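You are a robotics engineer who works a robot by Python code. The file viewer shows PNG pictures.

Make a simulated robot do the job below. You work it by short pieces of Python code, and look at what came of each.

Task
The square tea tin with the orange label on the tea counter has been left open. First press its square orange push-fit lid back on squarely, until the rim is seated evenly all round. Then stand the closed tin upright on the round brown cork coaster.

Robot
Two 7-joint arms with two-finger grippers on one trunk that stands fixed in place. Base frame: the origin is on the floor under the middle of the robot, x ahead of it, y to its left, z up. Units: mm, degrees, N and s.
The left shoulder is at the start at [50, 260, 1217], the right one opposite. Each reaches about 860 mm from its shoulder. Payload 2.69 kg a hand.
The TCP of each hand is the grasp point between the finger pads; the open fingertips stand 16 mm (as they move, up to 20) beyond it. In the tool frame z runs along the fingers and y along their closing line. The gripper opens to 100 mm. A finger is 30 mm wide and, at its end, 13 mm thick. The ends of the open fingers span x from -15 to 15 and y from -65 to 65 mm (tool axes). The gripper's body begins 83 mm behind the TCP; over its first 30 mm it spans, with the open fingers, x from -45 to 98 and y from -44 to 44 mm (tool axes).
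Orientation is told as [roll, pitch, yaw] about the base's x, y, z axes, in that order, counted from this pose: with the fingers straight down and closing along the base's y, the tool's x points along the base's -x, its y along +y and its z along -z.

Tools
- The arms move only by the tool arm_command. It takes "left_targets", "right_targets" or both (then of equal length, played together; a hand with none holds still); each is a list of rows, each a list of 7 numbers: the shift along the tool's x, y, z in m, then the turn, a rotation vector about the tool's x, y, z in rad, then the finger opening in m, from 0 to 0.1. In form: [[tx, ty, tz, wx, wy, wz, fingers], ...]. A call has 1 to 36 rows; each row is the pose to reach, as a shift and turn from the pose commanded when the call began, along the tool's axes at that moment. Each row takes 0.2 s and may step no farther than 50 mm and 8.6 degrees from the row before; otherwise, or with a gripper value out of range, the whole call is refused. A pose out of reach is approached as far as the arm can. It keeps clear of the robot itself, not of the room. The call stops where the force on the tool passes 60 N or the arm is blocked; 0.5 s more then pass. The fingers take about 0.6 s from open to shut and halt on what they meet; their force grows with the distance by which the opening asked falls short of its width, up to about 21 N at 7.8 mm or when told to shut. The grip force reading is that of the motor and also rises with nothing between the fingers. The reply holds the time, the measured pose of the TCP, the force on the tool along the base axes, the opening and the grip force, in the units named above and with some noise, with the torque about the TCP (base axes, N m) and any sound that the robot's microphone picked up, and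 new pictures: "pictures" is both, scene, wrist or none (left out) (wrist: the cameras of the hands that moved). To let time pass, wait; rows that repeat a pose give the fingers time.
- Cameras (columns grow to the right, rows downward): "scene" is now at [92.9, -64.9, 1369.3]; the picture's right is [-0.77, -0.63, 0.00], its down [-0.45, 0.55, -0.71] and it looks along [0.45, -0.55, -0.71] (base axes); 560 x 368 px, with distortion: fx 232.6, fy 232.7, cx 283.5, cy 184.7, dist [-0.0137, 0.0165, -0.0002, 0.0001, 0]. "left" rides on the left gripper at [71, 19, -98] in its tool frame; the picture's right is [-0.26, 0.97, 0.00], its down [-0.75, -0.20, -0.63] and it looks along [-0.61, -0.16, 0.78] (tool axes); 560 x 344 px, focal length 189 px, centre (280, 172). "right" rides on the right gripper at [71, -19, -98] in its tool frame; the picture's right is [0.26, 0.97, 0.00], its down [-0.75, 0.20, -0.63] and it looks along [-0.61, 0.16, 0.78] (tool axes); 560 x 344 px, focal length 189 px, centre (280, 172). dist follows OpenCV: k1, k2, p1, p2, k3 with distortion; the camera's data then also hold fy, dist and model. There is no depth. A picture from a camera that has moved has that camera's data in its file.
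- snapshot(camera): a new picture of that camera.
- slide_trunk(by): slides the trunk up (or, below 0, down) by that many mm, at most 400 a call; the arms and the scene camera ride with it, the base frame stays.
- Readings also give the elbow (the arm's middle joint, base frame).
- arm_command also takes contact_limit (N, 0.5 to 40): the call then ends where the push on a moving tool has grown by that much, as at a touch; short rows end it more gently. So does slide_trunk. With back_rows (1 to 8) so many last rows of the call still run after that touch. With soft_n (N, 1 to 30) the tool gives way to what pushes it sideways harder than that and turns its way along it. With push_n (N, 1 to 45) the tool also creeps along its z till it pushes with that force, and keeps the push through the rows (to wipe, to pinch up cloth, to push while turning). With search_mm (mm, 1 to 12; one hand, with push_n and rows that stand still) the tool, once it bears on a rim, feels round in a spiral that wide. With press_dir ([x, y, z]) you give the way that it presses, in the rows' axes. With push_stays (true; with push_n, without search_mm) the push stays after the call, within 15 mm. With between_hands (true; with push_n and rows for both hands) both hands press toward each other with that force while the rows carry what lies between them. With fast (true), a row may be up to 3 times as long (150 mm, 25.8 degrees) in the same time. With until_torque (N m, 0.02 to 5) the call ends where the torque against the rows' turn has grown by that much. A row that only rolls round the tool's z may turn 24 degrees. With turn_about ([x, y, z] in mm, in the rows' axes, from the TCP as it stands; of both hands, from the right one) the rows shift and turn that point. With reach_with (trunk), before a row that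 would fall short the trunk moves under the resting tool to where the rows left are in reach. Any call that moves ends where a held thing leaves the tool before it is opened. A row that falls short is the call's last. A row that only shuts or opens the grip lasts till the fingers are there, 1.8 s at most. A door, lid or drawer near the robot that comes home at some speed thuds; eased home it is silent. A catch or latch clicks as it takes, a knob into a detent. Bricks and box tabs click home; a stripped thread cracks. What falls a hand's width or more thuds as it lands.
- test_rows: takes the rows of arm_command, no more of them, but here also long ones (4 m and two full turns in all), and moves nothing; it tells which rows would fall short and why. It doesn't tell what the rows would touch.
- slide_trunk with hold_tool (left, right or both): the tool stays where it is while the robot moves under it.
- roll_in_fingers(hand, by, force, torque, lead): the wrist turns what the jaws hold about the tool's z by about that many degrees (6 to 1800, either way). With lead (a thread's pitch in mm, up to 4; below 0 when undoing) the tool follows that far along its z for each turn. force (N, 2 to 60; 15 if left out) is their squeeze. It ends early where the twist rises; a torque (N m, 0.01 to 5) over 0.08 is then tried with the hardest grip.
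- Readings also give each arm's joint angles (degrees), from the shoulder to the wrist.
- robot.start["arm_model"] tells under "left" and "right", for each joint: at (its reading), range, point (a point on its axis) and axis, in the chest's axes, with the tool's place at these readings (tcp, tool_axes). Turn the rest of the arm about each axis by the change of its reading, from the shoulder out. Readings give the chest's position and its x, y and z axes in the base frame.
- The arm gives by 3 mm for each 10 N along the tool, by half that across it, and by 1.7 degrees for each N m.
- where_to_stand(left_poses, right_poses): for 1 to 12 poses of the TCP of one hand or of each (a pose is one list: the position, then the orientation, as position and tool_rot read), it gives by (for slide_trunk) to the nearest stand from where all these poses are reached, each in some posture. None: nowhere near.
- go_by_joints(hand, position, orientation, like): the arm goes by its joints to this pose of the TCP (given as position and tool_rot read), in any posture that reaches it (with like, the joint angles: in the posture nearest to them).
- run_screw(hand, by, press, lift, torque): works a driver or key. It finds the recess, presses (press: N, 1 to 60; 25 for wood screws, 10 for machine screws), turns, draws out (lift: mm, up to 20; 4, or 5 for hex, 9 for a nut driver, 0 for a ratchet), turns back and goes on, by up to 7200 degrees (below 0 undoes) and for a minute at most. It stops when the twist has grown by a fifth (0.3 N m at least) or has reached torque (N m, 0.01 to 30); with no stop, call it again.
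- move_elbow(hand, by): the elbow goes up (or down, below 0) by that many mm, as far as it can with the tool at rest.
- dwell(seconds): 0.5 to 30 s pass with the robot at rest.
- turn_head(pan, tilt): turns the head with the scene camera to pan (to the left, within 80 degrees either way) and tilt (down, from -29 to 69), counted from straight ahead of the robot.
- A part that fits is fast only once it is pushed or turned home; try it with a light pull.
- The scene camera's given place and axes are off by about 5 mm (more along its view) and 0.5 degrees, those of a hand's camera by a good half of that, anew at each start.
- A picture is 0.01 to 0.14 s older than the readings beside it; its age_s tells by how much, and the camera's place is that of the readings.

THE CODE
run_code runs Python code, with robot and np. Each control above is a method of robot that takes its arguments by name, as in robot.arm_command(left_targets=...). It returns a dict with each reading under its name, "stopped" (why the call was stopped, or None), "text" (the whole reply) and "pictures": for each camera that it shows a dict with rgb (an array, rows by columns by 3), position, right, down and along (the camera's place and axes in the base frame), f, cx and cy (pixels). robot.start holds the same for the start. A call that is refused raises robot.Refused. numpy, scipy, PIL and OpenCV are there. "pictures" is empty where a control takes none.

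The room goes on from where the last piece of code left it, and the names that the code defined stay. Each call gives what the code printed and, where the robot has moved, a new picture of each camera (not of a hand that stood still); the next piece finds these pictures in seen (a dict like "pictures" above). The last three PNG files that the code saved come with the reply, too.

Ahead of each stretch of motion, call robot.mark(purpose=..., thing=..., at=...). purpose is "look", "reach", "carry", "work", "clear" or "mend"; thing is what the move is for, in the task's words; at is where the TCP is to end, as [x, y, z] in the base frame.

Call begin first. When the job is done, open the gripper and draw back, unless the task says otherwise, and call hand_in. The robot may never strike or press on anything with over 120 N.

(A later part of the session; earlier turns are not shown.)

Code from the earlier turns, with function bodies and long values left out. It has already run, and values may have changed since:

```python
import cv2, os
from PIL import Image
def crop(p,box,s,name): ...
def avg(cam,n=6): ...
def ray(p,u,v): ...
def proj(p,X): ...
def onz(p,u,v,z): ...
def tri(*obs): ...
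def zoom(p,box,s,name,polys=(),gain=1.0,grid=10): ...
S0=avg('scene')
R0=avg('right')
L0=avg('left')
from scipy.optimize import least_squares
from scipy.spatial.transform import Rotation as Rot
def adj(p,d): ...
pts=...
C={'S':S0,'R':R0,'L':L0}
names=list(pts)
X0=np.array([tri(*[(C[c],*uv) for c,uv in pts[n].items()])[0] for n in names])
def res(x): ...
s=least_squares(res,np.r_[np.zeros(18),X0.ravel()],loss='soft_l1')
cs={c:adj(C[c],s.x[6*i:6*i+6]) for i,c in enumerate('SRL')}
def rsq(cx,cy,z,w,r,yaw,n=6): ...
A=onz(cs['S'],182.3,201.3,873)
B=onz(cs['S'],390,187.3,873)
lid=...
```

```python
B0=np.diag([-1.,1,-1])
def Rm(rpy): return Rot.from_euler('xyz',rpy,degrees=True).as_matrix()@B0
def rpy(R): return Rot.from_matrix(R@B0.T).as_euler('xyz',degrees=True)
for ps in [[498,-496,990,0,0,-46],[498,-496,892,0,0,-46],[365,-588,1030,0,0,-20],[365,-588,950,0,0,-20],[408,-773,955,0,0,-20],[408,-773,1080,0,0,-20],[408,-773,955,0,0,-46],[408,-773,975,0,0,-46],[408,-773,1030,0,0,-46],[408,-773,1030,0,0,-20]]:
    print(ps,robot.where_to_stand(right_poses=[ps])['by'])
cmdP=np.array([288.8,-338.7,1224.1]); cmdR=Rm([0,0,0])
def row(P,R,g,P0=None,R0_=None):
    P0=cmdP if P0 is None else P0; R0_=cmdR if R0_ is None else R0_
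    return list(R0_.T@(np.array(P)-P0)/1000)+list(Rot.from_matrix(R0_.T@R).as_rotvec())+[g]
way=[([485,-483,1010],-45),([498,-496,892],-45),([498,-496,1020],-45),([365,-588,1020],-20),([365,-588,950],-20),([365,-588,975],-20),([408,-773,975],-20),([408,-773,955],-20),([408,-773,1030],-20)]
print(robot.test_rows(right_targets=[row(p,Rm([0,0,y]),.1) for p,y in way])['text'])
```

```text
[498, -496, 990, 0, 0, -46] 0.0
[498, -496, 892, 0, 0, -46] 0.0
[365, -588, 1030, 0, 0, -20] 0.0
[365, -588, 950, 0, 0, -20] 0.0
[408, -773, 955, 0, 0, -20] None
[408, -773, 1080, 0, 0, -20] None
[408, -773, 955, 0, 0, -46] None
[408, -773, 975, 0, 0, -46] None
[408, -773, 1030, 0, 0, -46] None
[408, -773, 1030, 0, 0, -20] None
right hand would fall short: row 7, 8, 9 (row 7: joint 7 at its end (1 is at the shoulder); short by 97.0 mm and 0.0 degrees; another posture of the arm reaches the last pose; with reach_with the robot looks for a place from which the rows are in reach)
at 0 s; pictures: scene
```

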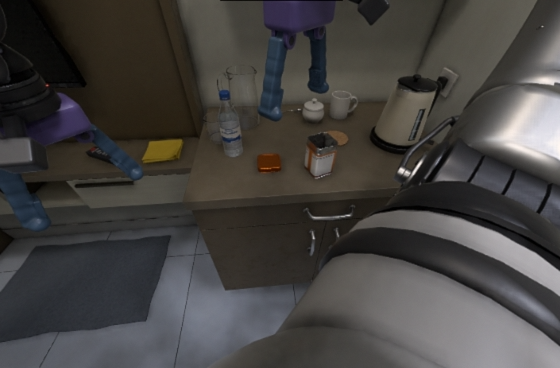

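```python
AM=robot.start['arm_model']['right']; CH=np.array(robot.start['chest position'])
at=np.array(AM['at']);PT=np.array(AM['point']);AX=np.array(AM['axis']);RG=np.array(AM['range'])
def fk(q,ch=CH,full=False):
    R=np.eye(3);t=np.zeros(3);js=[]
    for i in range(7):
        js.append(R@PT[i]+t+ch)
        Ri=Rot.from_rotvec(AX[i]/np.linalg.norm(AX[i])*np.radians(q[i]-at[i])).as_matrix()
        t=R@(PT[i]-Ri@PT[i])+t; R=R@Ri
    P=R@np.array(AM['tcp'])+t+ch; T=R@np.array(AM['tool_axes']).T
    return (P,T,js) if full else (P,T)
def ik(P,R,q0,ch=CH):
    def f(q):
        p,T=fk(q,ch); return np.r_[p-P,300*Rot.from_matrix(R.T@T).as_rotvec(),0.02*(q-q0)]
    s=least_squares(f,np.clip(q0,RG[:,0]+4,RG[:,1]-4),bounds=(RG[:,0]+3,RG[:,1]-3))
    return s.x,np.linalg.norm(s.fun[:6])
print(np.linalg.norm(PT[3]-PT[1]),np.linalg.norm(PT[5]-PT[3]),np.linalg.norm(PT[5]-PT[1]))
q=at.copy()
for p,y in way:
    q,e=ik(np.array(p,float),Rm([0,0,y]),q); print(p,y,q.round(),round(e,1))
for yaw in(-20,-110,70):
  for pitch in (0,-15,-30,-45):
    print(yaw,pitch,[robot.where_to_stand(right_poses=[[x,y,z,0,pitch,yaw]])['by'] for x,y,z in((365,-588,950),(408,-773,955),(408,-773,1000))])
```

```text
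330.5702043439487 320.5987055494766 329.1257054682907
[485, -483, 1010] -45 [ -42.  126.   18.   89.  -60.   63. -124.] 0.0
[498, -496, 892] -45 [ -63.  129.   21.   81.  -59.   50. -128.] 0.0
[498, -496, 1020] -45 [ -44.  127.   19.   85.  -58.   65. -127.] 0.0
[365, -588, 1020] -20 [  -6.  121.  -23.   98.  -60.   60. -165.] 0.0
[365, -588, 950] -20 [ -16.  115.  -20.   97.  -65.   53. -162.] 0.0
[365, -588, 975] -20 [ -12.  117.  -21.   98.  -63.   56. -163.] 0.0
[408, -773, 975] -20 [ -63.   97.   51.   67.  -89.   77. -169.] 72.4
[408, -773, 955] -20 [ -63.   97.   47.   67.  -88.   73. -169.] 72.2
[408, -773, 1030] -20 [ -47.   97.   43.   67.  -90.   84. -169.] 74.3
-20 0 [0.0, None, None]
-20 -15 [0.0, 0.0, 0.0]
-20 -30 [0.0, -100.0, 0.0]
-20 -45 [0.0, -100.0, 0.0]
-110 0 [0.0, None, None]
-110 -15 [0.0, 0.0, 0.0]
-110 -30 [0.0, -100.0, 0.0]
-110 -45 [0.0, -100.0, 0.0]
70 0 [0.0, None, None]
70 -15 [0.0, None, None]
70 -30 [0.0, None, None]
70 -45 [-100.0, None, None]
at 0 s; pictures: scene
```

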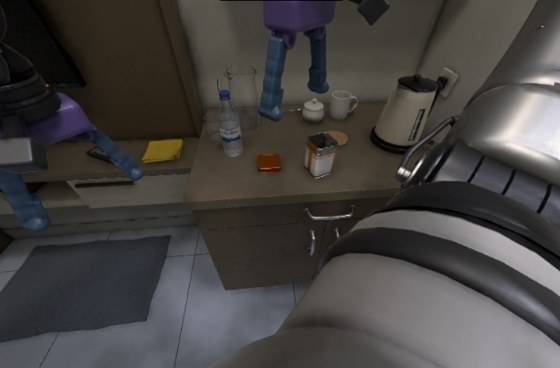

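```python
from scipy.spatial.transform import Slerp
from scipy.interpolate import CubicSpline, PchipInterpolator
def plan(ways,g0,g1=None,step=35,ang=6,nmin=3,gspan=(0,1)):
    """smooth rows from the commanded pose through ways [(P,R),...]"""
    g1=g0 if g1 is None else g1
    Ps=np.array([cmdP]+[np.array(w[0],float) for w in ways]); Rs=[cmdR]+[w[1] for w in ways]
    rv=np.array([Rot.from_matrix(cmdR.T@R).as_rotvec() for R in Rs])
    d=[max(np.linalg.norm(Ps[i+1]-Ps[i])/step,np.degrees(np.linalg.norm(rv[i+1]-rv[i]))/ang,1e-3) for i in range(len(ways))]
    s=np.r_[0,np.cumsum(d)]; f=PchipInterpolator(s/s[-1],np.c_[Ps,rv]) if len(ways)>1 else (lambda t: np.outer(1-t,np.r_[Ps[0],rv[0]])+np.outer(t,np.r_[Ps[1],rv[1]]))
    n=min(36,max(nmin,int(np.ceil(s[-1]*1.35))))
    t=np.arange(1,n+1)/n; u=t-0.45*np.sin(2*np.pi*t)/(2*np.pi)*0.8
    X=f(u); gs=np.clip((t-gspan[0])/(gspan[1]-gspan[0]),0,1)
    return [list(cmdR.T@(x[:3]-cmdP)/1000)+list(x[3:])+[float(g0+(g1-g0)*k)] for x,k in zip(X,gs)]
def show(r):
    print({k:r[k] for k in r if k.startswith('right') or k in('stopped','time_s','chest position')})
    ex=[l for l in r['text'].split('\n') if not l.startswith(('left','right','time','chest','head','trunk'))]
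    if ex: print(ex)
def run(rows,**kw):
    global cmdP,cmdR,last
    r=robot.arm_command(right_targets=[[float(v) for v in x] for x in rows],**kw); last=r
    if r['stopped'] or 'push_n' in kw or 'soft_n' in kw:
        cmdP=np.array(r['right_position'],float); cmdR=Rm(r['right_tool_rot'])
    else:
        x=np.array(rows[-1]); cmdP=cmdP+cmdR@x[:3]*1000; cmdR=cmdR@Rot.from_rotvec(x[3:6]).as_matrix()
    show(r); print('cmd',cmdP.round(1),rpy(cmdR).round(2)); return r
def avg2(cam,n=6):
    rs=[robot.snapshot(camera=cam) for i in range(n)]; ps=[r['pictures'][cam] for r in rs]
    p=dict(ps[-1]); p['rgb']=np.mean([q['rgb'].astype(float) for q in ps],0).round().astype(np.uint8)
    p['position']=np.mean([q['position'] for q in ps],0)
    for k in('right','down','along'):
        v=np.mean([q[k] for q in ps],0); p[k]=v/np.linalg.norm(v)
    if 'right_position' in rs[0]:
        p['tcp']=np.mean([r['right_position'] for r in rs],0); p['rot']=np.mean([r['right_tool_rot'] for r in rs],0)
    return p
print(robot.snapshot(camera='right').keys())
rows=plan([([484,-482,1045],Rm([0,0,-45]))],.1)
print(len(rows),robot.test_rows(right_targets=rows)['text'])
robot.mark(purpose='reach',thing='square orange lid',at=[498,-497,894])
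r=run(rows)
R1=avg2('right');S1=avg2('scene')
zoom(R1,(0,0,400,260),3,'a.png',gain=1.4,grid=20)
```

```text
dict_keys(['stopped', 'text', 'taken', 'pictures'])
12 every row is in reach
{'stopped': None, 'time_s': 2.9, 'right_position': [485.5, -479.2, 1044.6], 'right_tool_rot': [0.2, 0.3, -45.0], 'right_contact_force': [-0.8, 0.5, 0.3], 'right_wrist_torque': [-0.02, 0.04, 0.04], 'right_gripper_width': 100.1, 'right_finger_force': 0.2, 'right_joint angles': [-38.4, 125.3, 19.5, 89.6, -60.3, 68.3, -123.5], 'right_elbow': [186.6, -528.0, 1360.3], "right joints allow a turn about the tool's z of": [310.0, -50.0], 'chest position': [-0.8, 1.3, 1216.4]}
cmd [ 484. -482. 1045.] [  0.   0. -45.]
at 3 s; pictures: scene, right, a.png
```

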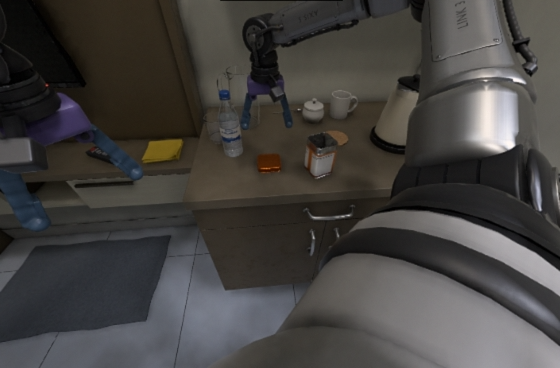

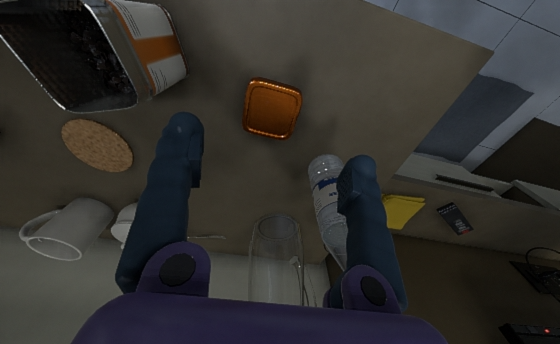

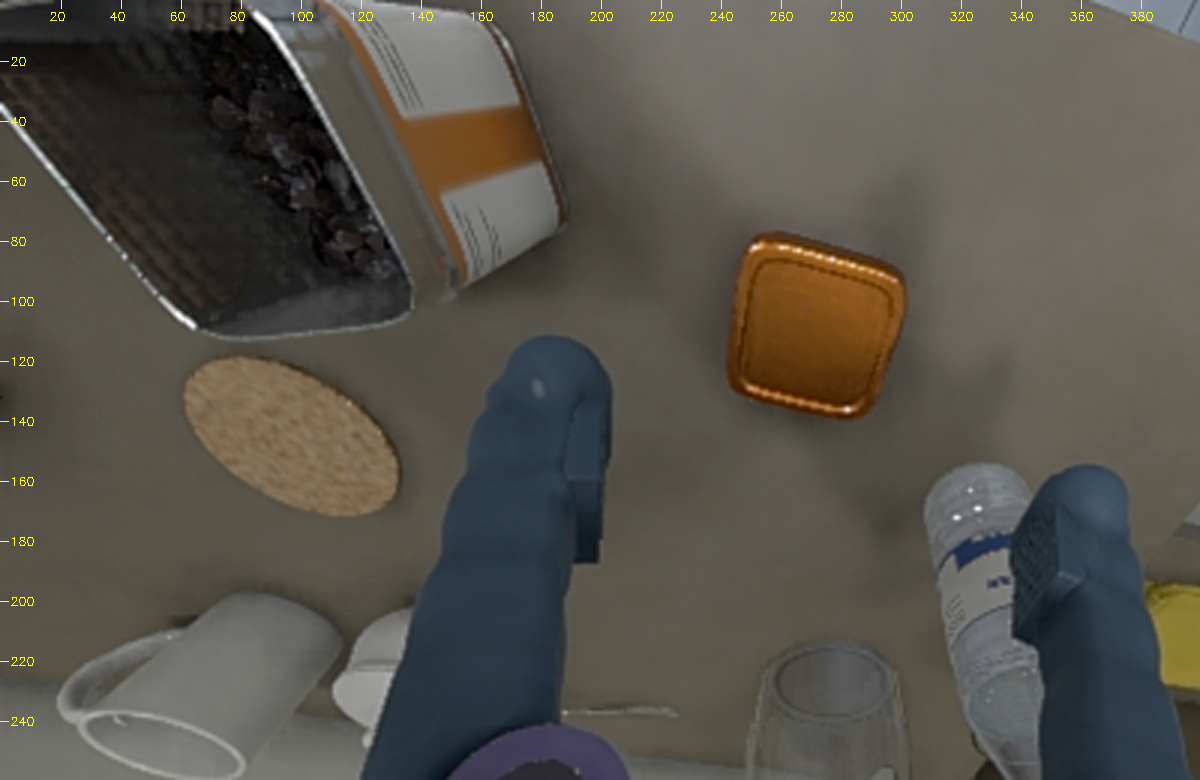

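```python
print(R1['position'],R1['right'],R1['down'],R1['along'],R1['age_s'])
print(robot.snapshot(camera='right')['text'])
def mount(p,P,R):
    A=np.c_[p['right'],p['down'],p['along']]
    return R.T@(p['position']-P), R.T@A
for p,P,ro in((R0,robot.start['right_position'],robot.start['right_tool_rot']),(R1,last['right_position'],last['right_tool_rot'])):
    t,A=mount(p,np.array(P),Rm(ro));print(t.round(2));print(A.T.round(4))
ov=[(rsq(498,-496,888,70,10,-45),(0,255,0)),(rsq(498,-496,872,70,10,-45),(0,255,255)),(rsq(365.5,-588.5,978,68,10,-20),(0,255,0)),(rsq(365.5,-588.5,872,70,10,-20),(0,255,255)),(rsq(408.6,-773,877,95,47.5,0),(0,255,0))]
zoom(R1,(225,60,320,155),11,'a.png',ov,gain=1.4)
zoom(R1,(0,0,200,180),6,'b.png',ov,gain=1.4)
zoom(R1,(340,0,560,260),4,'c.png',gain=1.5)
```

```text
[ 421.1 -442.6 1143.2] [0.50062708 0.86564683 0.00530029] [ 0.67278861 -0.39289335  0.62688939] [ 0.5447924  -0.31019567 -0.77908914] 0.109
taken
[ 70.8  -16.98 -98.28]
[[ 2.564e-01  9.666e-01  9.000e-04]
 [-7.498e-01  1.995e-01 -6.309e-01]
 [-6.099e-01  1.610e-01  7.760e-01]]
[ 71.93 -19.31 -98.29]
[[ 2.581e-01  9.661e-01 -6.000e-04]
 [-7.503e-01  2.001e-01 -6.301e-01]
 [-6.086e-01  1.632e-01  7.765e-01]]
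at 3 s; pictures: a.png, b.png, c.png
```

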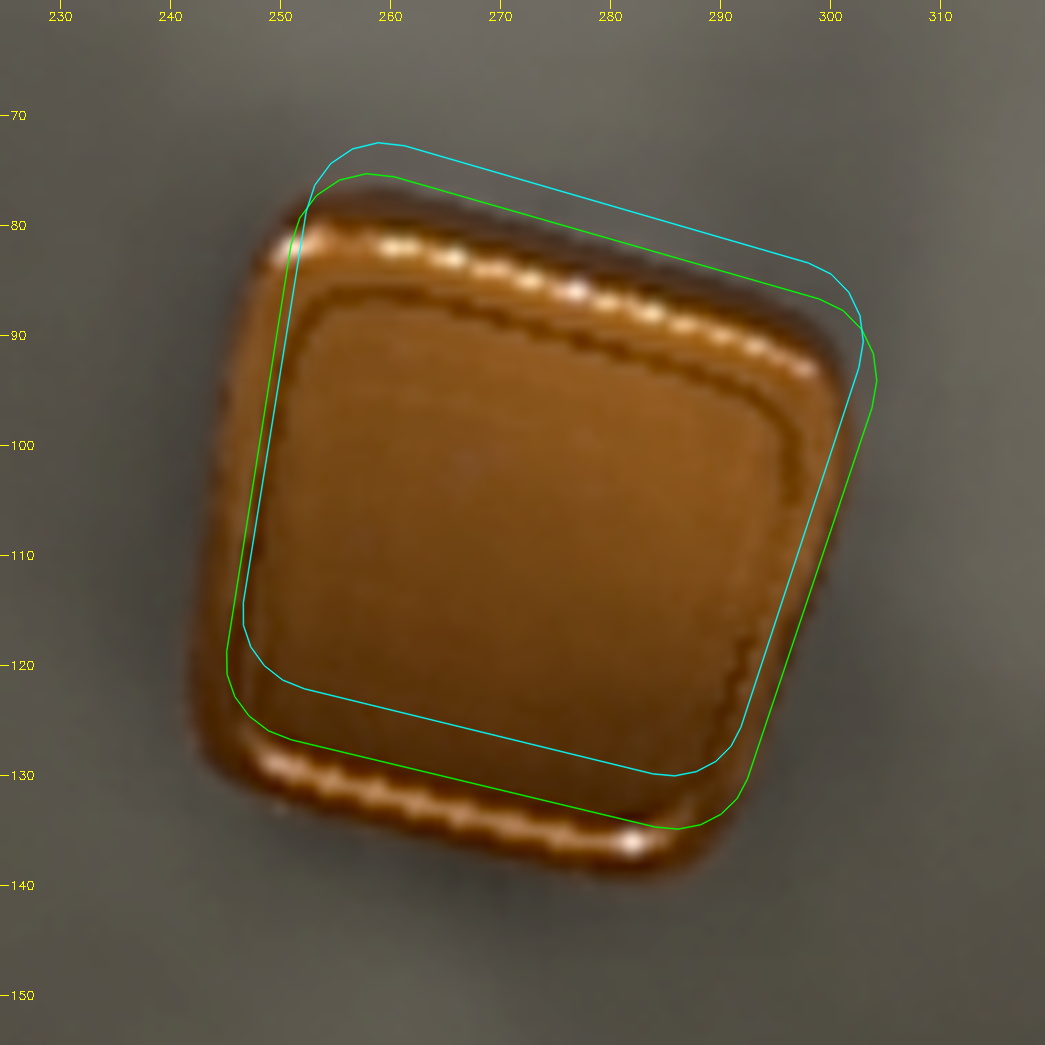

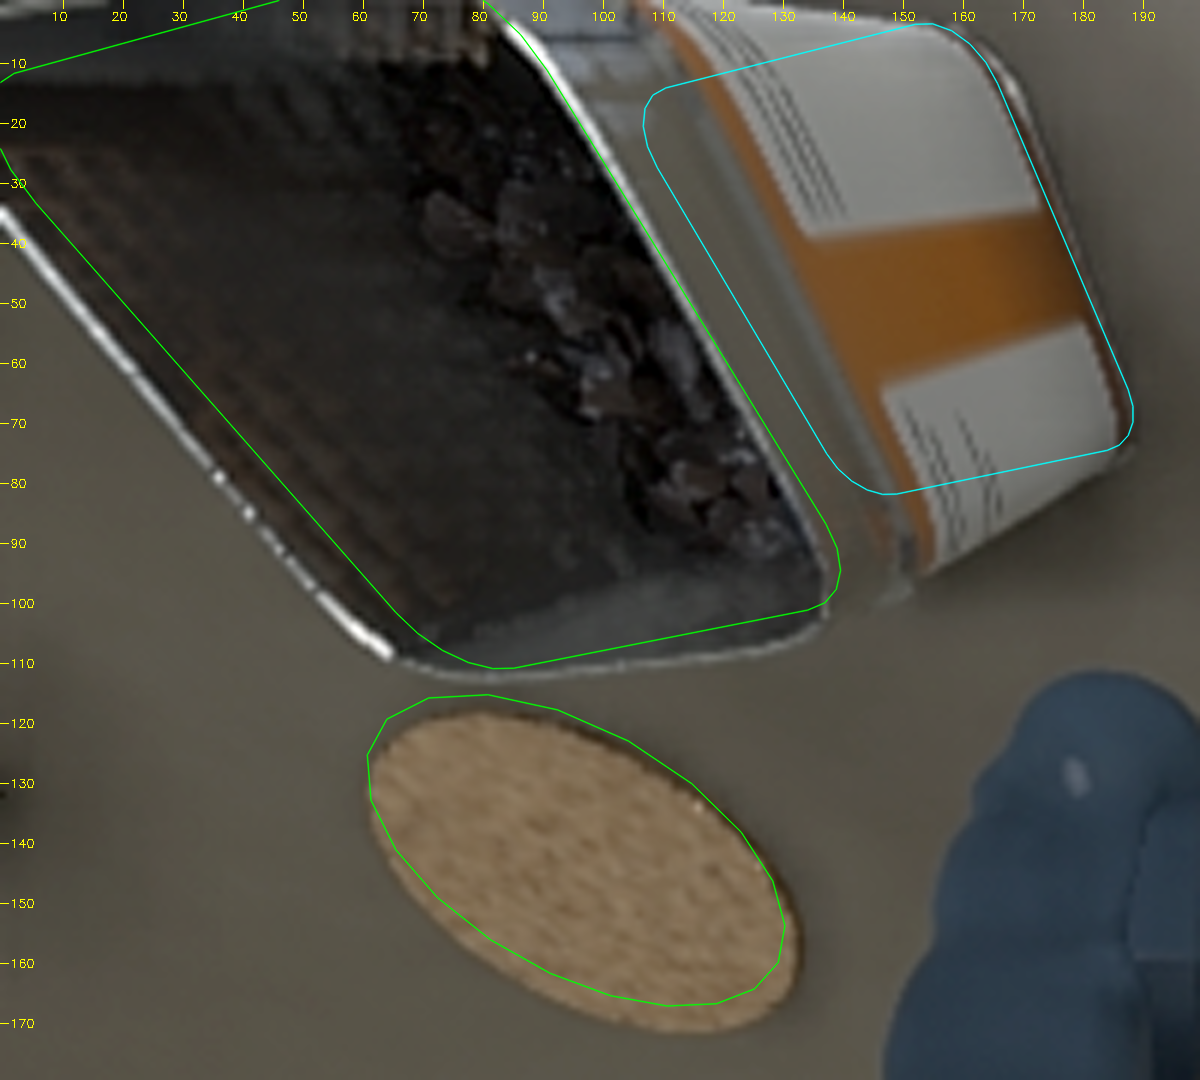

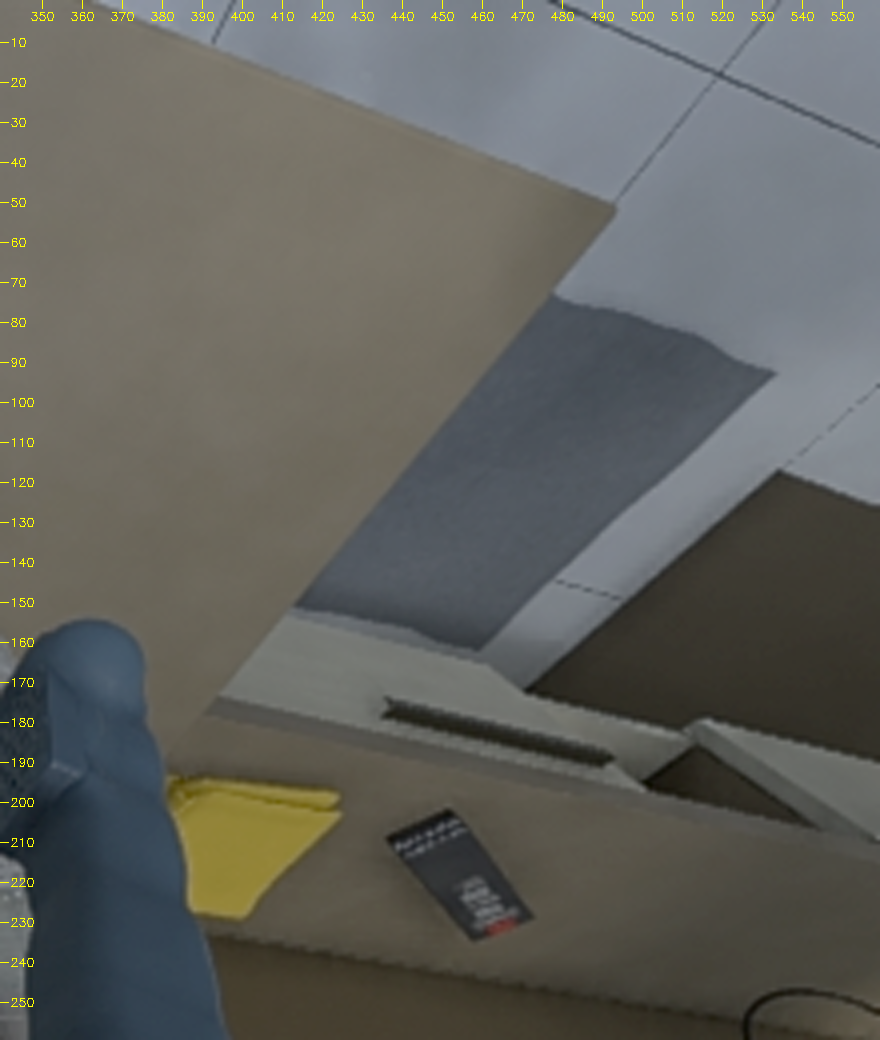

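```python
from scipy.ndimage import map_coordinates, gaussian_filter, gaussian_filter1d
def dense(poly,step):
    poly=np.vstack([poly,poly[:1]]); d=np.r_[0,np.cumsum(np.linalg.norm(np.diff(poly,axis=0),axis=1))]
    t=np.arange(0,d[-1],step); return np.array([np.interp(t,d,poly[:,k]) for k in range(poly.shape[1])]).T
def edges(img,poly2,rng,sign,step=2.5,thr=2,ok=None):
    """edge points near a closed convex 2D polygon; sign +1: brighter outward"""
    q=dense(poly2,step); c=q.mean(0); t=np.roll(q,-1,0)-np.roll(q,1,0); t/=np.linalg.norm(t,axis=1)[:,None]
    n=np.c_[t[:,1],-t[:,0]]; n*=np.sign(((q-c)*n).sum(1))[:,None]
    out=[]; s=np.arange(-rng,rng+.01,.1)
    for a,b,tt in zip(q,n,t):
        if not(2<a[0]<img.shape[1]-3 and 2<a[1]<img.shape[0]-3): continue
        if ok is not None and not ok(a): continue
        pr=np.mean([map_coordinates(img,(a[:,None]+k*tt[:,None]+b[:,None]*s)[::-1],order=1,mode='nearest') for k in(-1,-.5,0,.5,1)],0)
        g=sign*gaussian_filter1d(pr,5,order=1,mode='nearest')*10; i=np.argmax(g)
        if 1<i<len(s)-2 and g[i]>thr: out.append(a+b*s[i])
    return np.array(out)
def sdist(poly2,P):
    a=poly2; b=np.roll(poly2,-1,0); e=b-a; L=(e**2).sum(1)+1e-12
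    w=P[:,None]-a[None]; t=np.clip((w*e).sum(2)/L,0,1); d=np.linalg.norm(w-t[...,None]*e,axis=2); i=d.argmin(1); k=np.arange(len(P))
    area=np.sum(a[:,0]*b[:,1]-a[:,1]*b[:,0]); cr=e[i,0]*w[k,i,1]-e[i,1]*w[k,i,0]
    return -np.sign(cr*area)*d[k,i]
from scipy.spatial import ConvexHull
def hull(q): return q[ConvexHull(q).vertices]
def gray(p): return p['rgb'].astype(float).mean(2)
def orange(p):
    f=p['rgb'].astype(float); return 100*(f[...,0]-f[...,2])/(f.sum(2)+20)*2
def rb(p):
    f=p['rgb'].astype(float); return f[...,0]-f[...,2]
def lidshape(cx,cy,z0,w,r,yaw,h,e=2.0):
    return np.vstack([rsq(cx,cy,z0,w,r,yaw),rsq(cx,cy,z0+h-e,w,r,yaw),rsq(cx,cy,z0+h-0.3*e,w-.6*e,r-.3*e,yaw),rsq(cx,cy,z0+h,w-2*e,r-e,yaw)])
def zpts(p,box,s,name,P2=(),polys2=(),gain=1.4):
    zoom(p,box,s,name,gain=gain); im=np.array(Image.open(name))
    for q in polys2: cv2.polylines(im,[((q-box[:2]+.5)*s*16).astype(np.int32)],True,(0,255,0),1,cv2.LINE_AA,4)
    for Q in P2:
        for u in Q: cv2.circle(im,tuple(((u-box[:2]+.5)*s).round().astype(int).tolist()),2,(255,0,255),-1)
    Image.fromarray(im).save(name)
E={}
# hand-picked seeds
rim1=np.array([(0.8,34),(20,57.5),(40,83),(55,100),(65,108),(73,111),(83,111.8),(105,110),(125,107.5),(133,105.5),(136.5,102),(136,95),(128,79),(115,55),(100,27),(90,11),(83,3),(70,-8),(-20,10)],float)
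E['rim','R1']=edges(gray(R1),rim1,2.5,1,ok=lambda a:a[1]>4)
rim0=np.array([(105,52.5),(101.5,56),(99,68),(97,81),(98.5,86),(104,91),(120,100.5),(134,108),(139,108.5),(142.5,105),(146,93),(148.5,83),(146,78),(141,73.5),(125,63),(110,53.5)])
E['rim','R0']=edges(gray(R0),rim0,2,1,step=2)
l1=np.array([(257,77),(251,79),(247,86),(244,105),(242,124),(244,130),(250,133),(268,137),(283,140),(289,137.5),(293,130),(301,103),(301.5,96),(299,90),(293,87)],float)
E['lid','R1']=edges(orange(R1),l1,2.5,-1,step=2)
lL=np.array([(86,136),(78,140),(76,144),(77.5,160),(82,165.5),(107,173.5),(113,174.3),(119,169),(121,155),(118,148.5)],float)
E['lid','L0']=edges(orange(L0),lL,2.5,-1,step=2)
lS=np.array([(260,153.5),(256.8,157),(257.5,169),(260,172),(277,171),(280.5,168),(279.5,156),(276.5,153)],float)
E['lid','S0']=edges(orange(S0),lS,2,-1,step=2)
E['lid','R0']=edges(orange(R0),np.array([(199,117),(215,136),(216,140),(213,144),(202,150),(180,133)],float),2,-1,step=2,ok=lambda a:a[0]>204.5)
E['co','R1']=edges(rb(R1),proj(R1,rsq(411,-771,877,95,47.5,0,12))+[1,1.5],4,-1,thr=1.5)
E['co','R0']=edges(rb(R0),proj(cs['R'],rsq(408.6,-773,877,95,47.5,0,12)),4,-1,thr=1.5)
E['co','S0']=edges(rb(S0),proj(cs['S'],rsq(408.6,-773,877,95,47.5,0,12)),3,-1,step=2,thr=1.5,ok=lambda a:a[0]>338 or(a[0]>329 and a[1]<133))
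print({k:len(v) for k,v in E.items()})
zpts(R1,(0,0,320,180),4,'a.png',[E[k] for k in E if k[1]=='R1'])
zpts(R0,(20,30,230,160),6,'b.png',[E[k] for k in E if k[1]=='R0'])
zpts(S0,(250,120,360,190),10,'c.png',[E[k] for k in E if k[1]=='S0'])
```

```text
{('rim', 'R1'): 116, ('rim', 'R0'): 83, ('lid', 'R1'): 101, ('lid', 'L0'): 67, ('lid', 'S0'): 38, ('lid', 'R0'): 17, ('co', 'R1'): 76, ('co', 'R0'): 67, ('co', 'S0'): 17}
at 3 s; pictures: a.png, b.png, c.png
```

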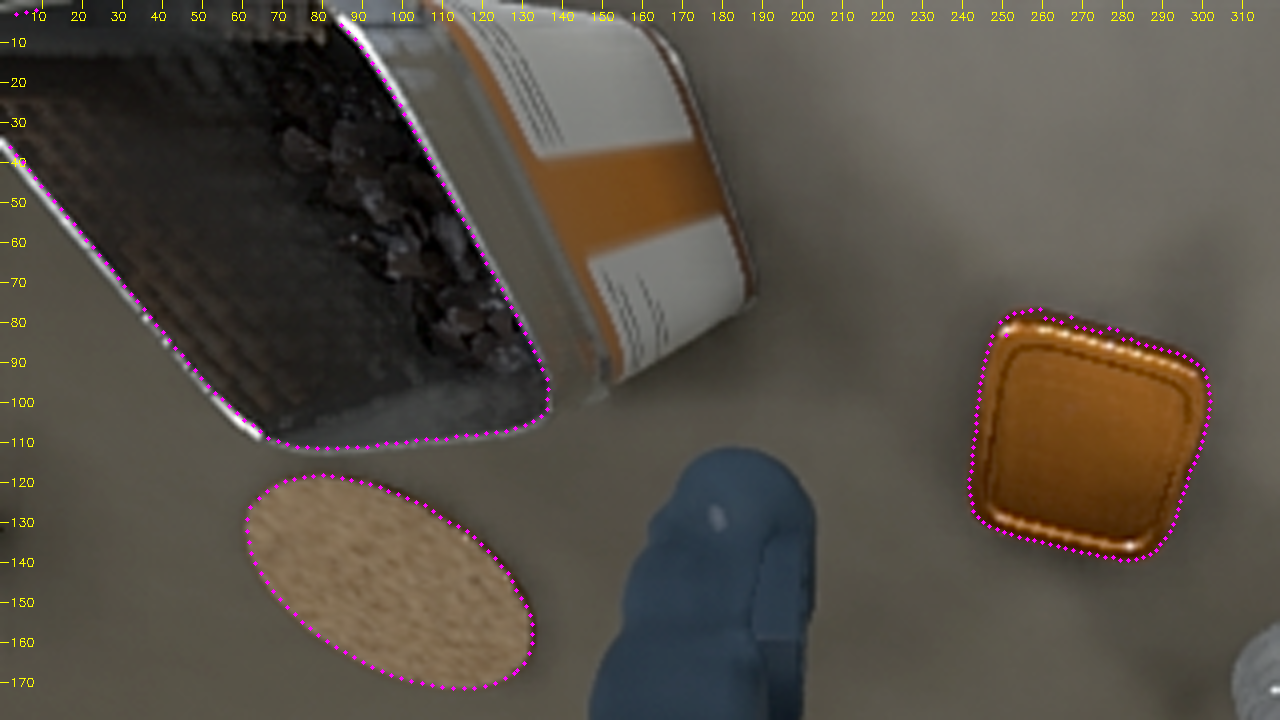

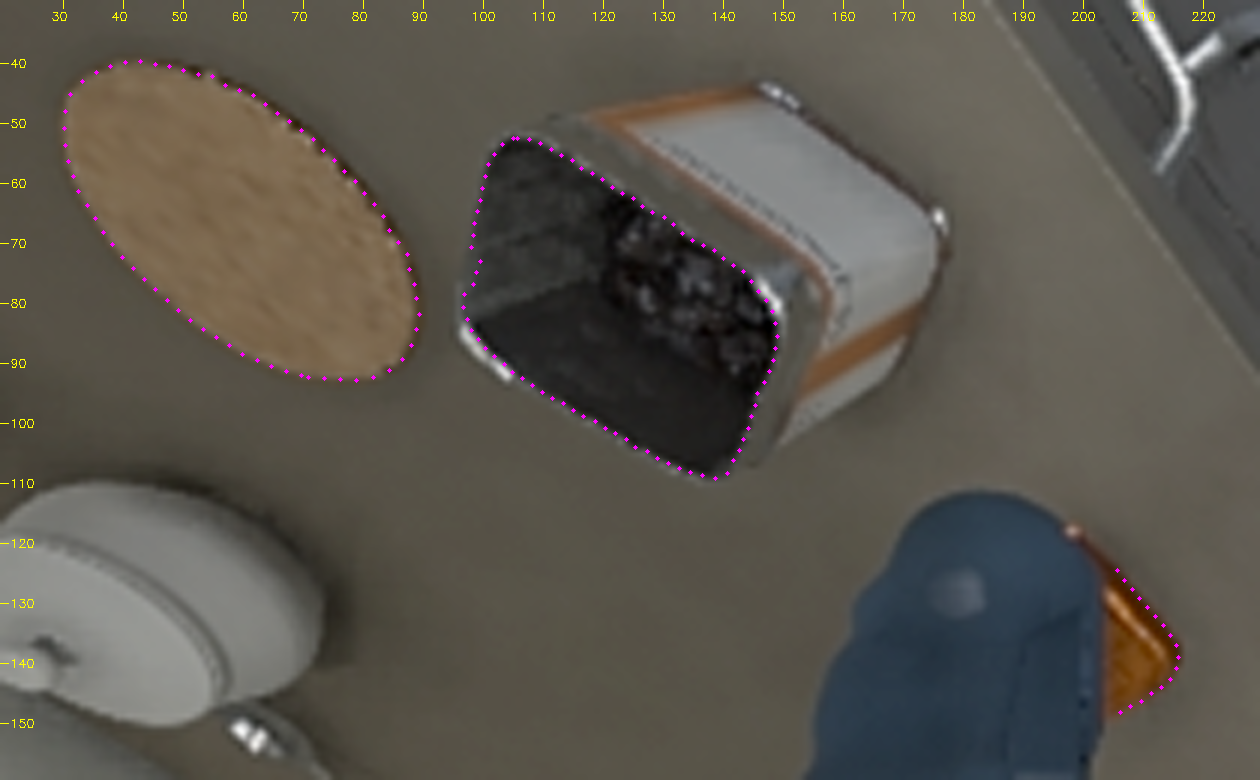

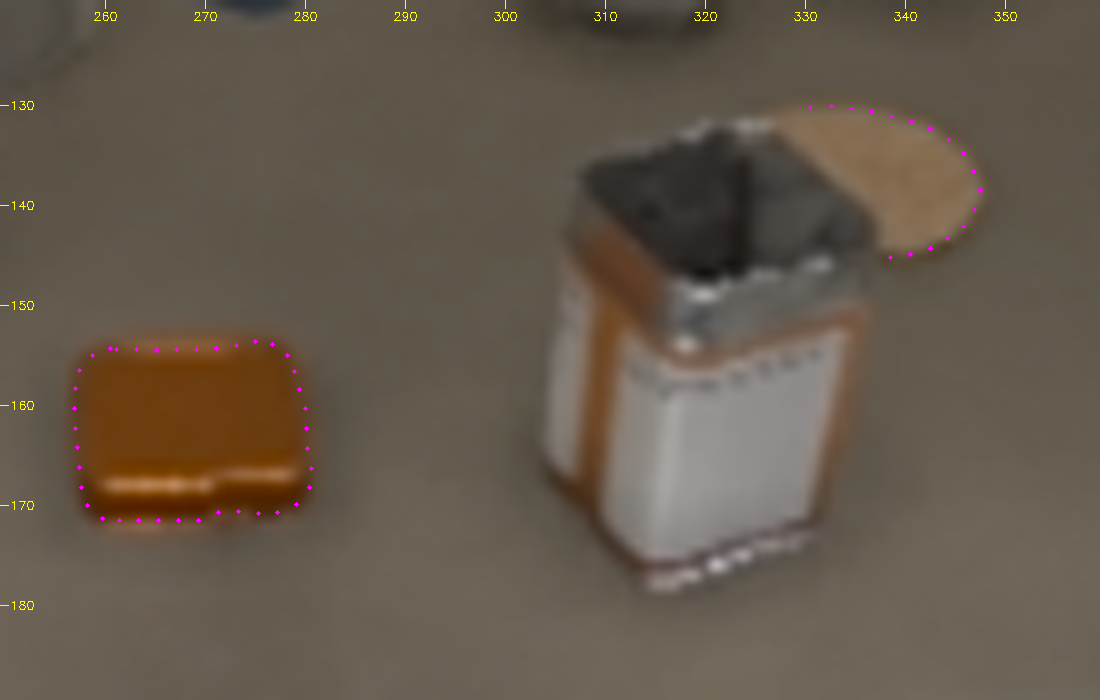

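```python
E['rim','R1']=np.array([e for e in E['rim','R1'] if not(e[0]<30 and e[1]<10)])
V={'S0':(S0,'S'),'R0':(R0,'R'),'L0':(L0,'L'),'R1':(R1,'R')}
PTS={n:{c+'0':uv for c,uv in d.items()} for n,d in pts.items() if n not in('mat','lid','coaster','tinnear','tinfar','tinleft','tinright')}
PTS['corner']['R1']=(494.2,51); PTS['spoonend']['R1']=(225,237.7); PTS['cloth2']['R1']=(400.5,229); PTS['remote']['R1']=(465,231.7)
PTS['mat']={'R0':(313,140.3),'R1':(476.5,73)}; del PTS['mat']
PTS['lab1']={'R0':(153.3,90),'R1':(134.2,39.3)}; PTS['lab2']={'R0':(152.3,96.5),'R1':(146,64)}
PTS['lab3']={'R0':(173.5,79),'R1':(172.7,34.3)}; PTS['lab4']={'R0':(171,85),'R1':(180,53)}
par=dict(zc=872,tx=365.5,ty=-588.5,tz=978,tw=69,tr=10,tyaw=-21,lx=499,ly=-500,lw=72,lr=11,lyaw=-46,lh=17,kx=410,ky=-773,kr=47.5,kh=4)
def shapes(m):
    return {'rim':rsq(m['tx'],m['ty'],m['tz'],m['tw'],m['tr'],m['tyaw']),
            'lid':lidshape(m['lx'],m['ly'],m['zc'],m['lw'],m['lr'],m['lyaw'],m['lh']),
            'co':rsq(m['kx'],m['ky'],m['zc']+m['kh'],2*m['kr']+.01,m['kr'],0,14)}
def bundle(par,extra=None,verbose=True):
    keys=list(par); vn=list(V); names=list(PTS); nv=len(vn)
    X0=np.array([tri(*[(V[c][0],*uv) for c,uv in PTS[n].items()])[0] for n in names])
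    def unpack(x):
        mt={c:x[6*i:6*i+6] for i,c in enumerate('SRL')}; dv=x[18:18+6*nv].reshape(nv,6)
        cams={v:adj(V[v][0],mt[V[v][1]]+dv[i]) for i,v in enumerate(vn)}
        m=dict(zip(keys,x[18+6*nv:18+6*nv+len(keys)])); X=x[18+6*nv+len(keys):].reshape(-1,3)
        return mt,dv,cams,m,X
    def res(x,rep=False):
        mt,dv,cams,m,X=unpack(x); r=[]
        for n,Xi in zip(names,X):
            for c,uv in PTS[n].items():
                e=proj(cams[c],Xi)[0]-uv; r+=list(e/0.7)
                if rep and np.abs(e).max()>1: print(n,c,e.round(1))
        sh=shapes(m)
        for (o,v),Q in E.items():
            d=sdist(hull(proj(cams[v],sh[o])),Q); r+=list(d/(0.4*np.sqrt(max(1,len(Q)/12))))
            if rep: print(o,v,'mean %.2f rms %.2f'%(d.mean(),d.std()))
        r+=list(mt['S']/[3,3,6,.4,.4,.4])+list(mt['R']/[2,2,3,.3,.3,.3])+list(mt['L']/[2,2,3,.3,.3,.3])
        r+=list((dv/[.5,.5,.5,.08,.08,.08]).ravel())
        r+=[(X[names.index('corner'),2]-m['zc'])/1,(m['kh']-4.5)/1.5]
        if extra: r+=extra(m)
        return np.array(r)
    s=least_squares(res,np.r_[np.zeros(18+6*nv),[par[k] for k in keys],X0.ravel()],loss='soft_l1',x_scale='jac',max_nfev=40)
    mt,dv,cams,m,X=unpack(s.x); sd=np.sqrt(np.diag(np.linalg.pinv(s.jac.T@s.jac)))
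    if verbose:
        res(s.x,True); print({k:v.round(2).tolist() for k,v in mt.items()}); print('sdR',sd[6:12].round(2)); print(dv.round(2))
        print({k:(round(m[k],1),round(sd[18+6*nv+i],1)) for i,k in enumerate(keys)})
    return mt,cams,m
mt,cams,m=bundle(par)
```

```text
corner L0 [-1.   1.3]
handleL R0 [-0.5  1.6]
lab1 R0 [ 2.6 -0.1]
rim R1 mean 0.00 rms 0.20
rim R0 mean -0.04 rms 0.35
lid R1 mean 0.08 rms 0.52
lid L0 mean -0.04 rms 0.39
lid S0 mean -0.20 rms 0.19
lid R0 mean 0.04 rms 0.14
co R1 mean -0.01 rms 0.23
co R0 mean 0.05 rms 0.21
co S0 mean 0.11 rms 0.18
{'S': [1.41, -0.58, 0.4, 0.3, 0.56, -0.3], 'R': [-0.05, 0.1, -0.97, 0.01, 0.17, 0.22], 'L': [0.59, 0.28, 2.74, -0.11, 0.4, 0.0]}
sdR [1.36 1.47 2.22 0.14 0.19 0.21]
[[ 0.04 -0.02  0.    0.01  0.01 -0.01]
 [ 0.04 -0.    0.02 -0.03  0.04  0.01]
 [ 0.04  0.02  0.06 -0.01  0.02  0.  ]
 [-0.04  0.01 -0.04  0.03 -0.03 -0.  ]]
{'zc': (np.float64(872.9), np.float64(2.8)), 'tx': (np.float64(365.4), np.float64(1.3)), 'ty': (np.float64(-586.6), np.float64(1.2)), 'tz': (np.float64(983.1), np.float64(2.5)), 'tw': (np.float64(70.1), np.float64(0.4)), 'tr': (np.float64(14.0), np.float64(0.7)), 'tyaw': (np.float64(-24.4), np.float64(0.5)), 'lx': (np.float64(503.0), np.float64(1.7)), 'ly': (np.float64(-502.8), np.float64(1.6)), 'lw': (np.float64(76.1), np.float64(0.7)), 'lr': (np.float64(15.8), np.float64(1.0)), 'lyaw': (np.float64(-45.1), np.float64(0.7)), 'lh': (np.float64(12.7), np.float64(1.0)), 'kx': (np.float64(413.6), np.float64(1.8)), 'ky': (np.float64(-777.8), np.float64(2.1)), 'kr': (np.float64(49.8), np.float64(0.3)), 'kh': (np.float64(3.0), np.float64(1.5))}
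at 3 s; pictures: none, as the robot has not moved
```

```python
def toolcam(p,d=np.zeros(6)):
    q=dict(p); q['position']=np.array([71.,-19,-98]); 
    a=np.array([-0.6086,0.1627,0.7766]); rr=np.array([0.2579,0.9662,0]); a/=np.linalg.norm(a); rr-=a*(a@rr); rr/=np.linalg.norm(rr)
    q['right'],q['along'],q['down']=rr,a,np.cross(a,rr)
    return adj(q,d)
T1=toolcam(R1,mt['R'])
ov=[(np.array([[15,s*50,16],[-15,s*50,16],[-15,s*50,-18],[15,s*50,-18]]),(0,255,0)) for s in(1,-1)]
zoom(T1,(150,100,230,200),11,'a.png',ov,gain=2.0)
zoom(T1,(320,140,400,230),11,'b.png',ov,gain=2.0)
zoom(toolcam(R0,mt['R']),(320,140,400,230),11,'c.png',[],gain=2.0)
```

```text
at 3 s; pictures: a.png, b.png, c.png
```

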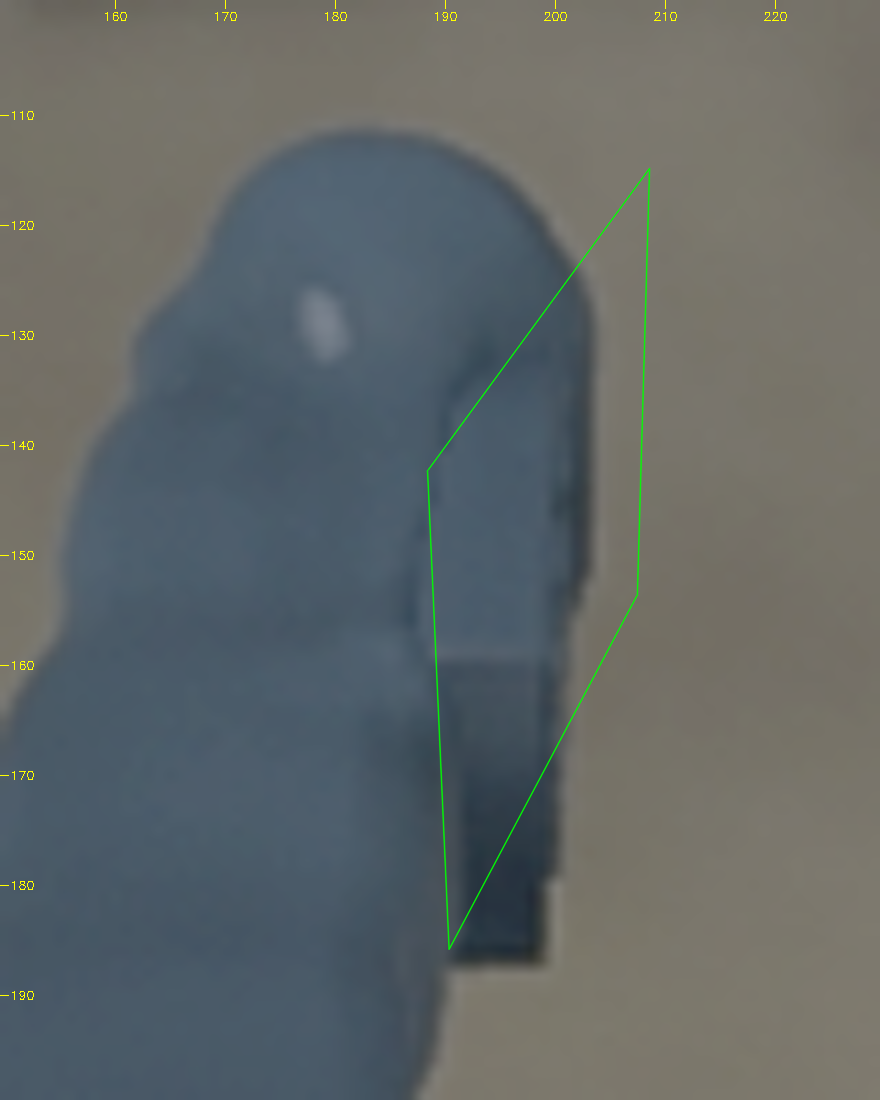

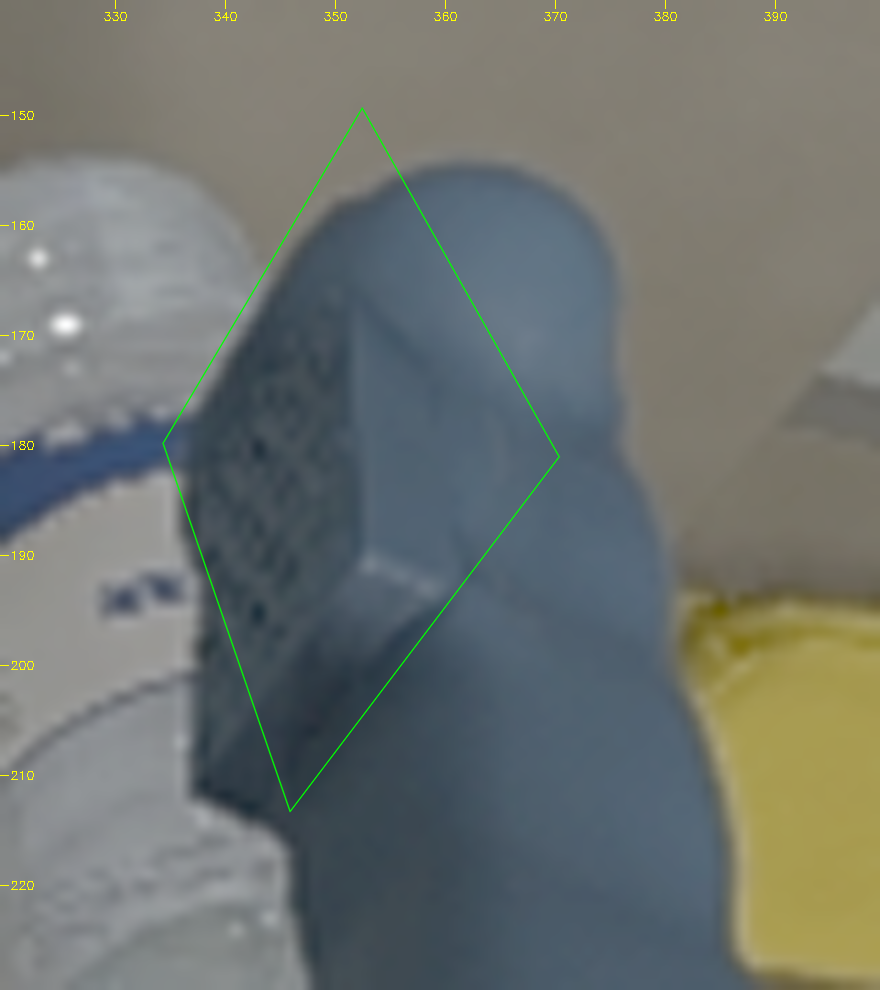

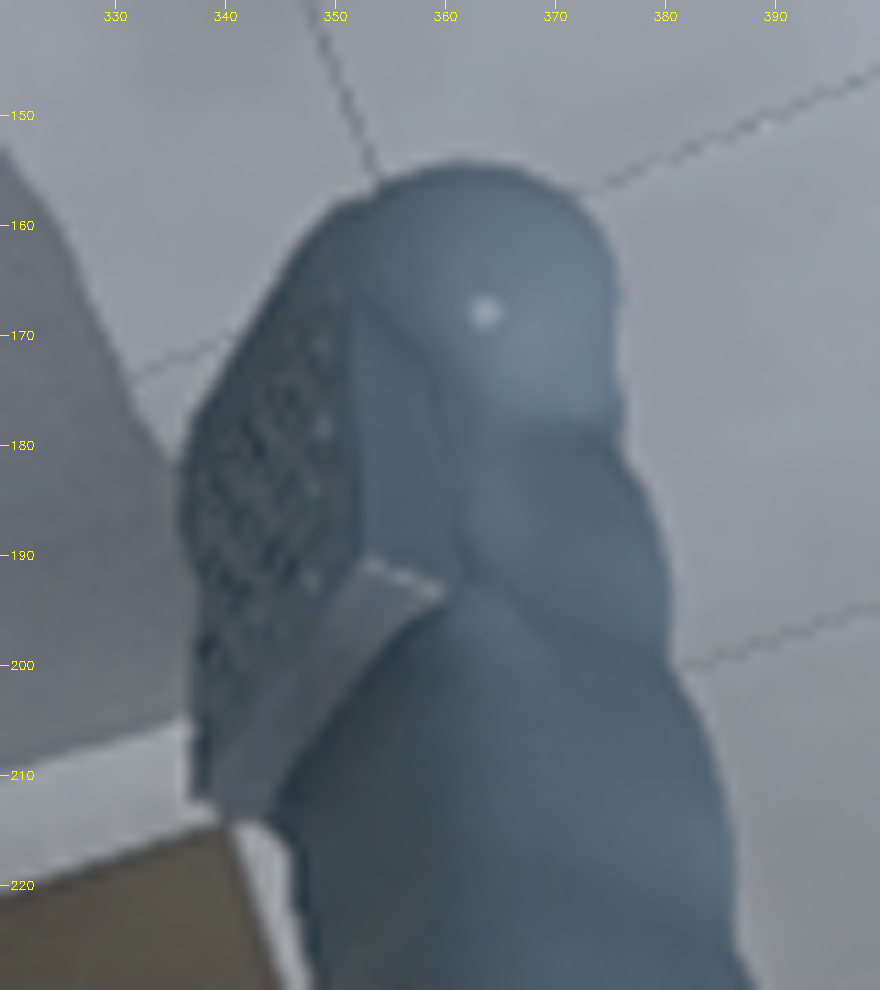

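```python
TC0=toolcam(R1); AT=np.c_[TC0['right'],TC0['down'],TC0['along']]
def tcp_of(p):
    A=np.c_[p['right'],p['down'],p['along']]; U,_,Vt=np.linalg.svd(A@AT.T); R=U@Vt
    return p['position']-R@TC0['position'],R
for p in(R0,R1):
    P,R=tcp_of(p); print(P.round(1),rpy(R).round(2))
off=tcp_of(R0)[0]-np.array([288.8,-338.7,1224.1]); cmdP=cmdP+off; print(off,cmdP)
rows=plan([([500,-499.5,965],Rm([0,0,-45.1])),([503,-502.8,912],Rm([0,0,-45.1]))],.1,.094,step=28)
print(len(rows),robot.test_rows(right_targets=rows)['text'])
r=run(rows)
R2=avg2('right'); P,R=tcp_of(R2); print(P.round(1),rpy(R).round(2))
c2=adj(R2,mt['R'])
zpts(R2,(140,40,420,240),4,'a.png',[],[hull(proj(c2,shapes(m)['lid']))])
```

```text
[ 289.2 -336.9 1224.5] [-0.05  0.02  0.  ]
[ 484.7 -478.7 1044.9] [  0.23   0.3  -44.99]
[0.35777778 1.82500945 0.35491961] [ 484.35777778 -480.17499055 1045.35491961]
7 every row is in reach
{'stopped': None, 'time_s': 5.0, 'right_position': [502.3, -503.3, 912.0], 'right_tool_rot': [-0.2, 0.3, -44.8], 'right_contact_force': [-0.9, 0.2, -0.1], 'right_wrist_torque': [-0.02, -0.02, -0.02], 'right_gripper_width': 93.4, 'right_finger_force': 0.1, 'right_joint angles': [-61.1, 127.5, 22.6, 79.9, -59.4, 53.5, -128.6], 'right_elbow': [239.6, -517.5, 1299.2], "right joints allow a turn about the tool's z of": [320.0, -40.0], 'chest position': [-0.8, 1.3, 1216.4]}
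cmd [ 503.  -502.8  912. ] [  0.    0.  -45.1]
[ 503.8 -501.2  912.4] [ -0.15   0.31 -44.88]
at 5 s; pictures: scene, right, a.png
```

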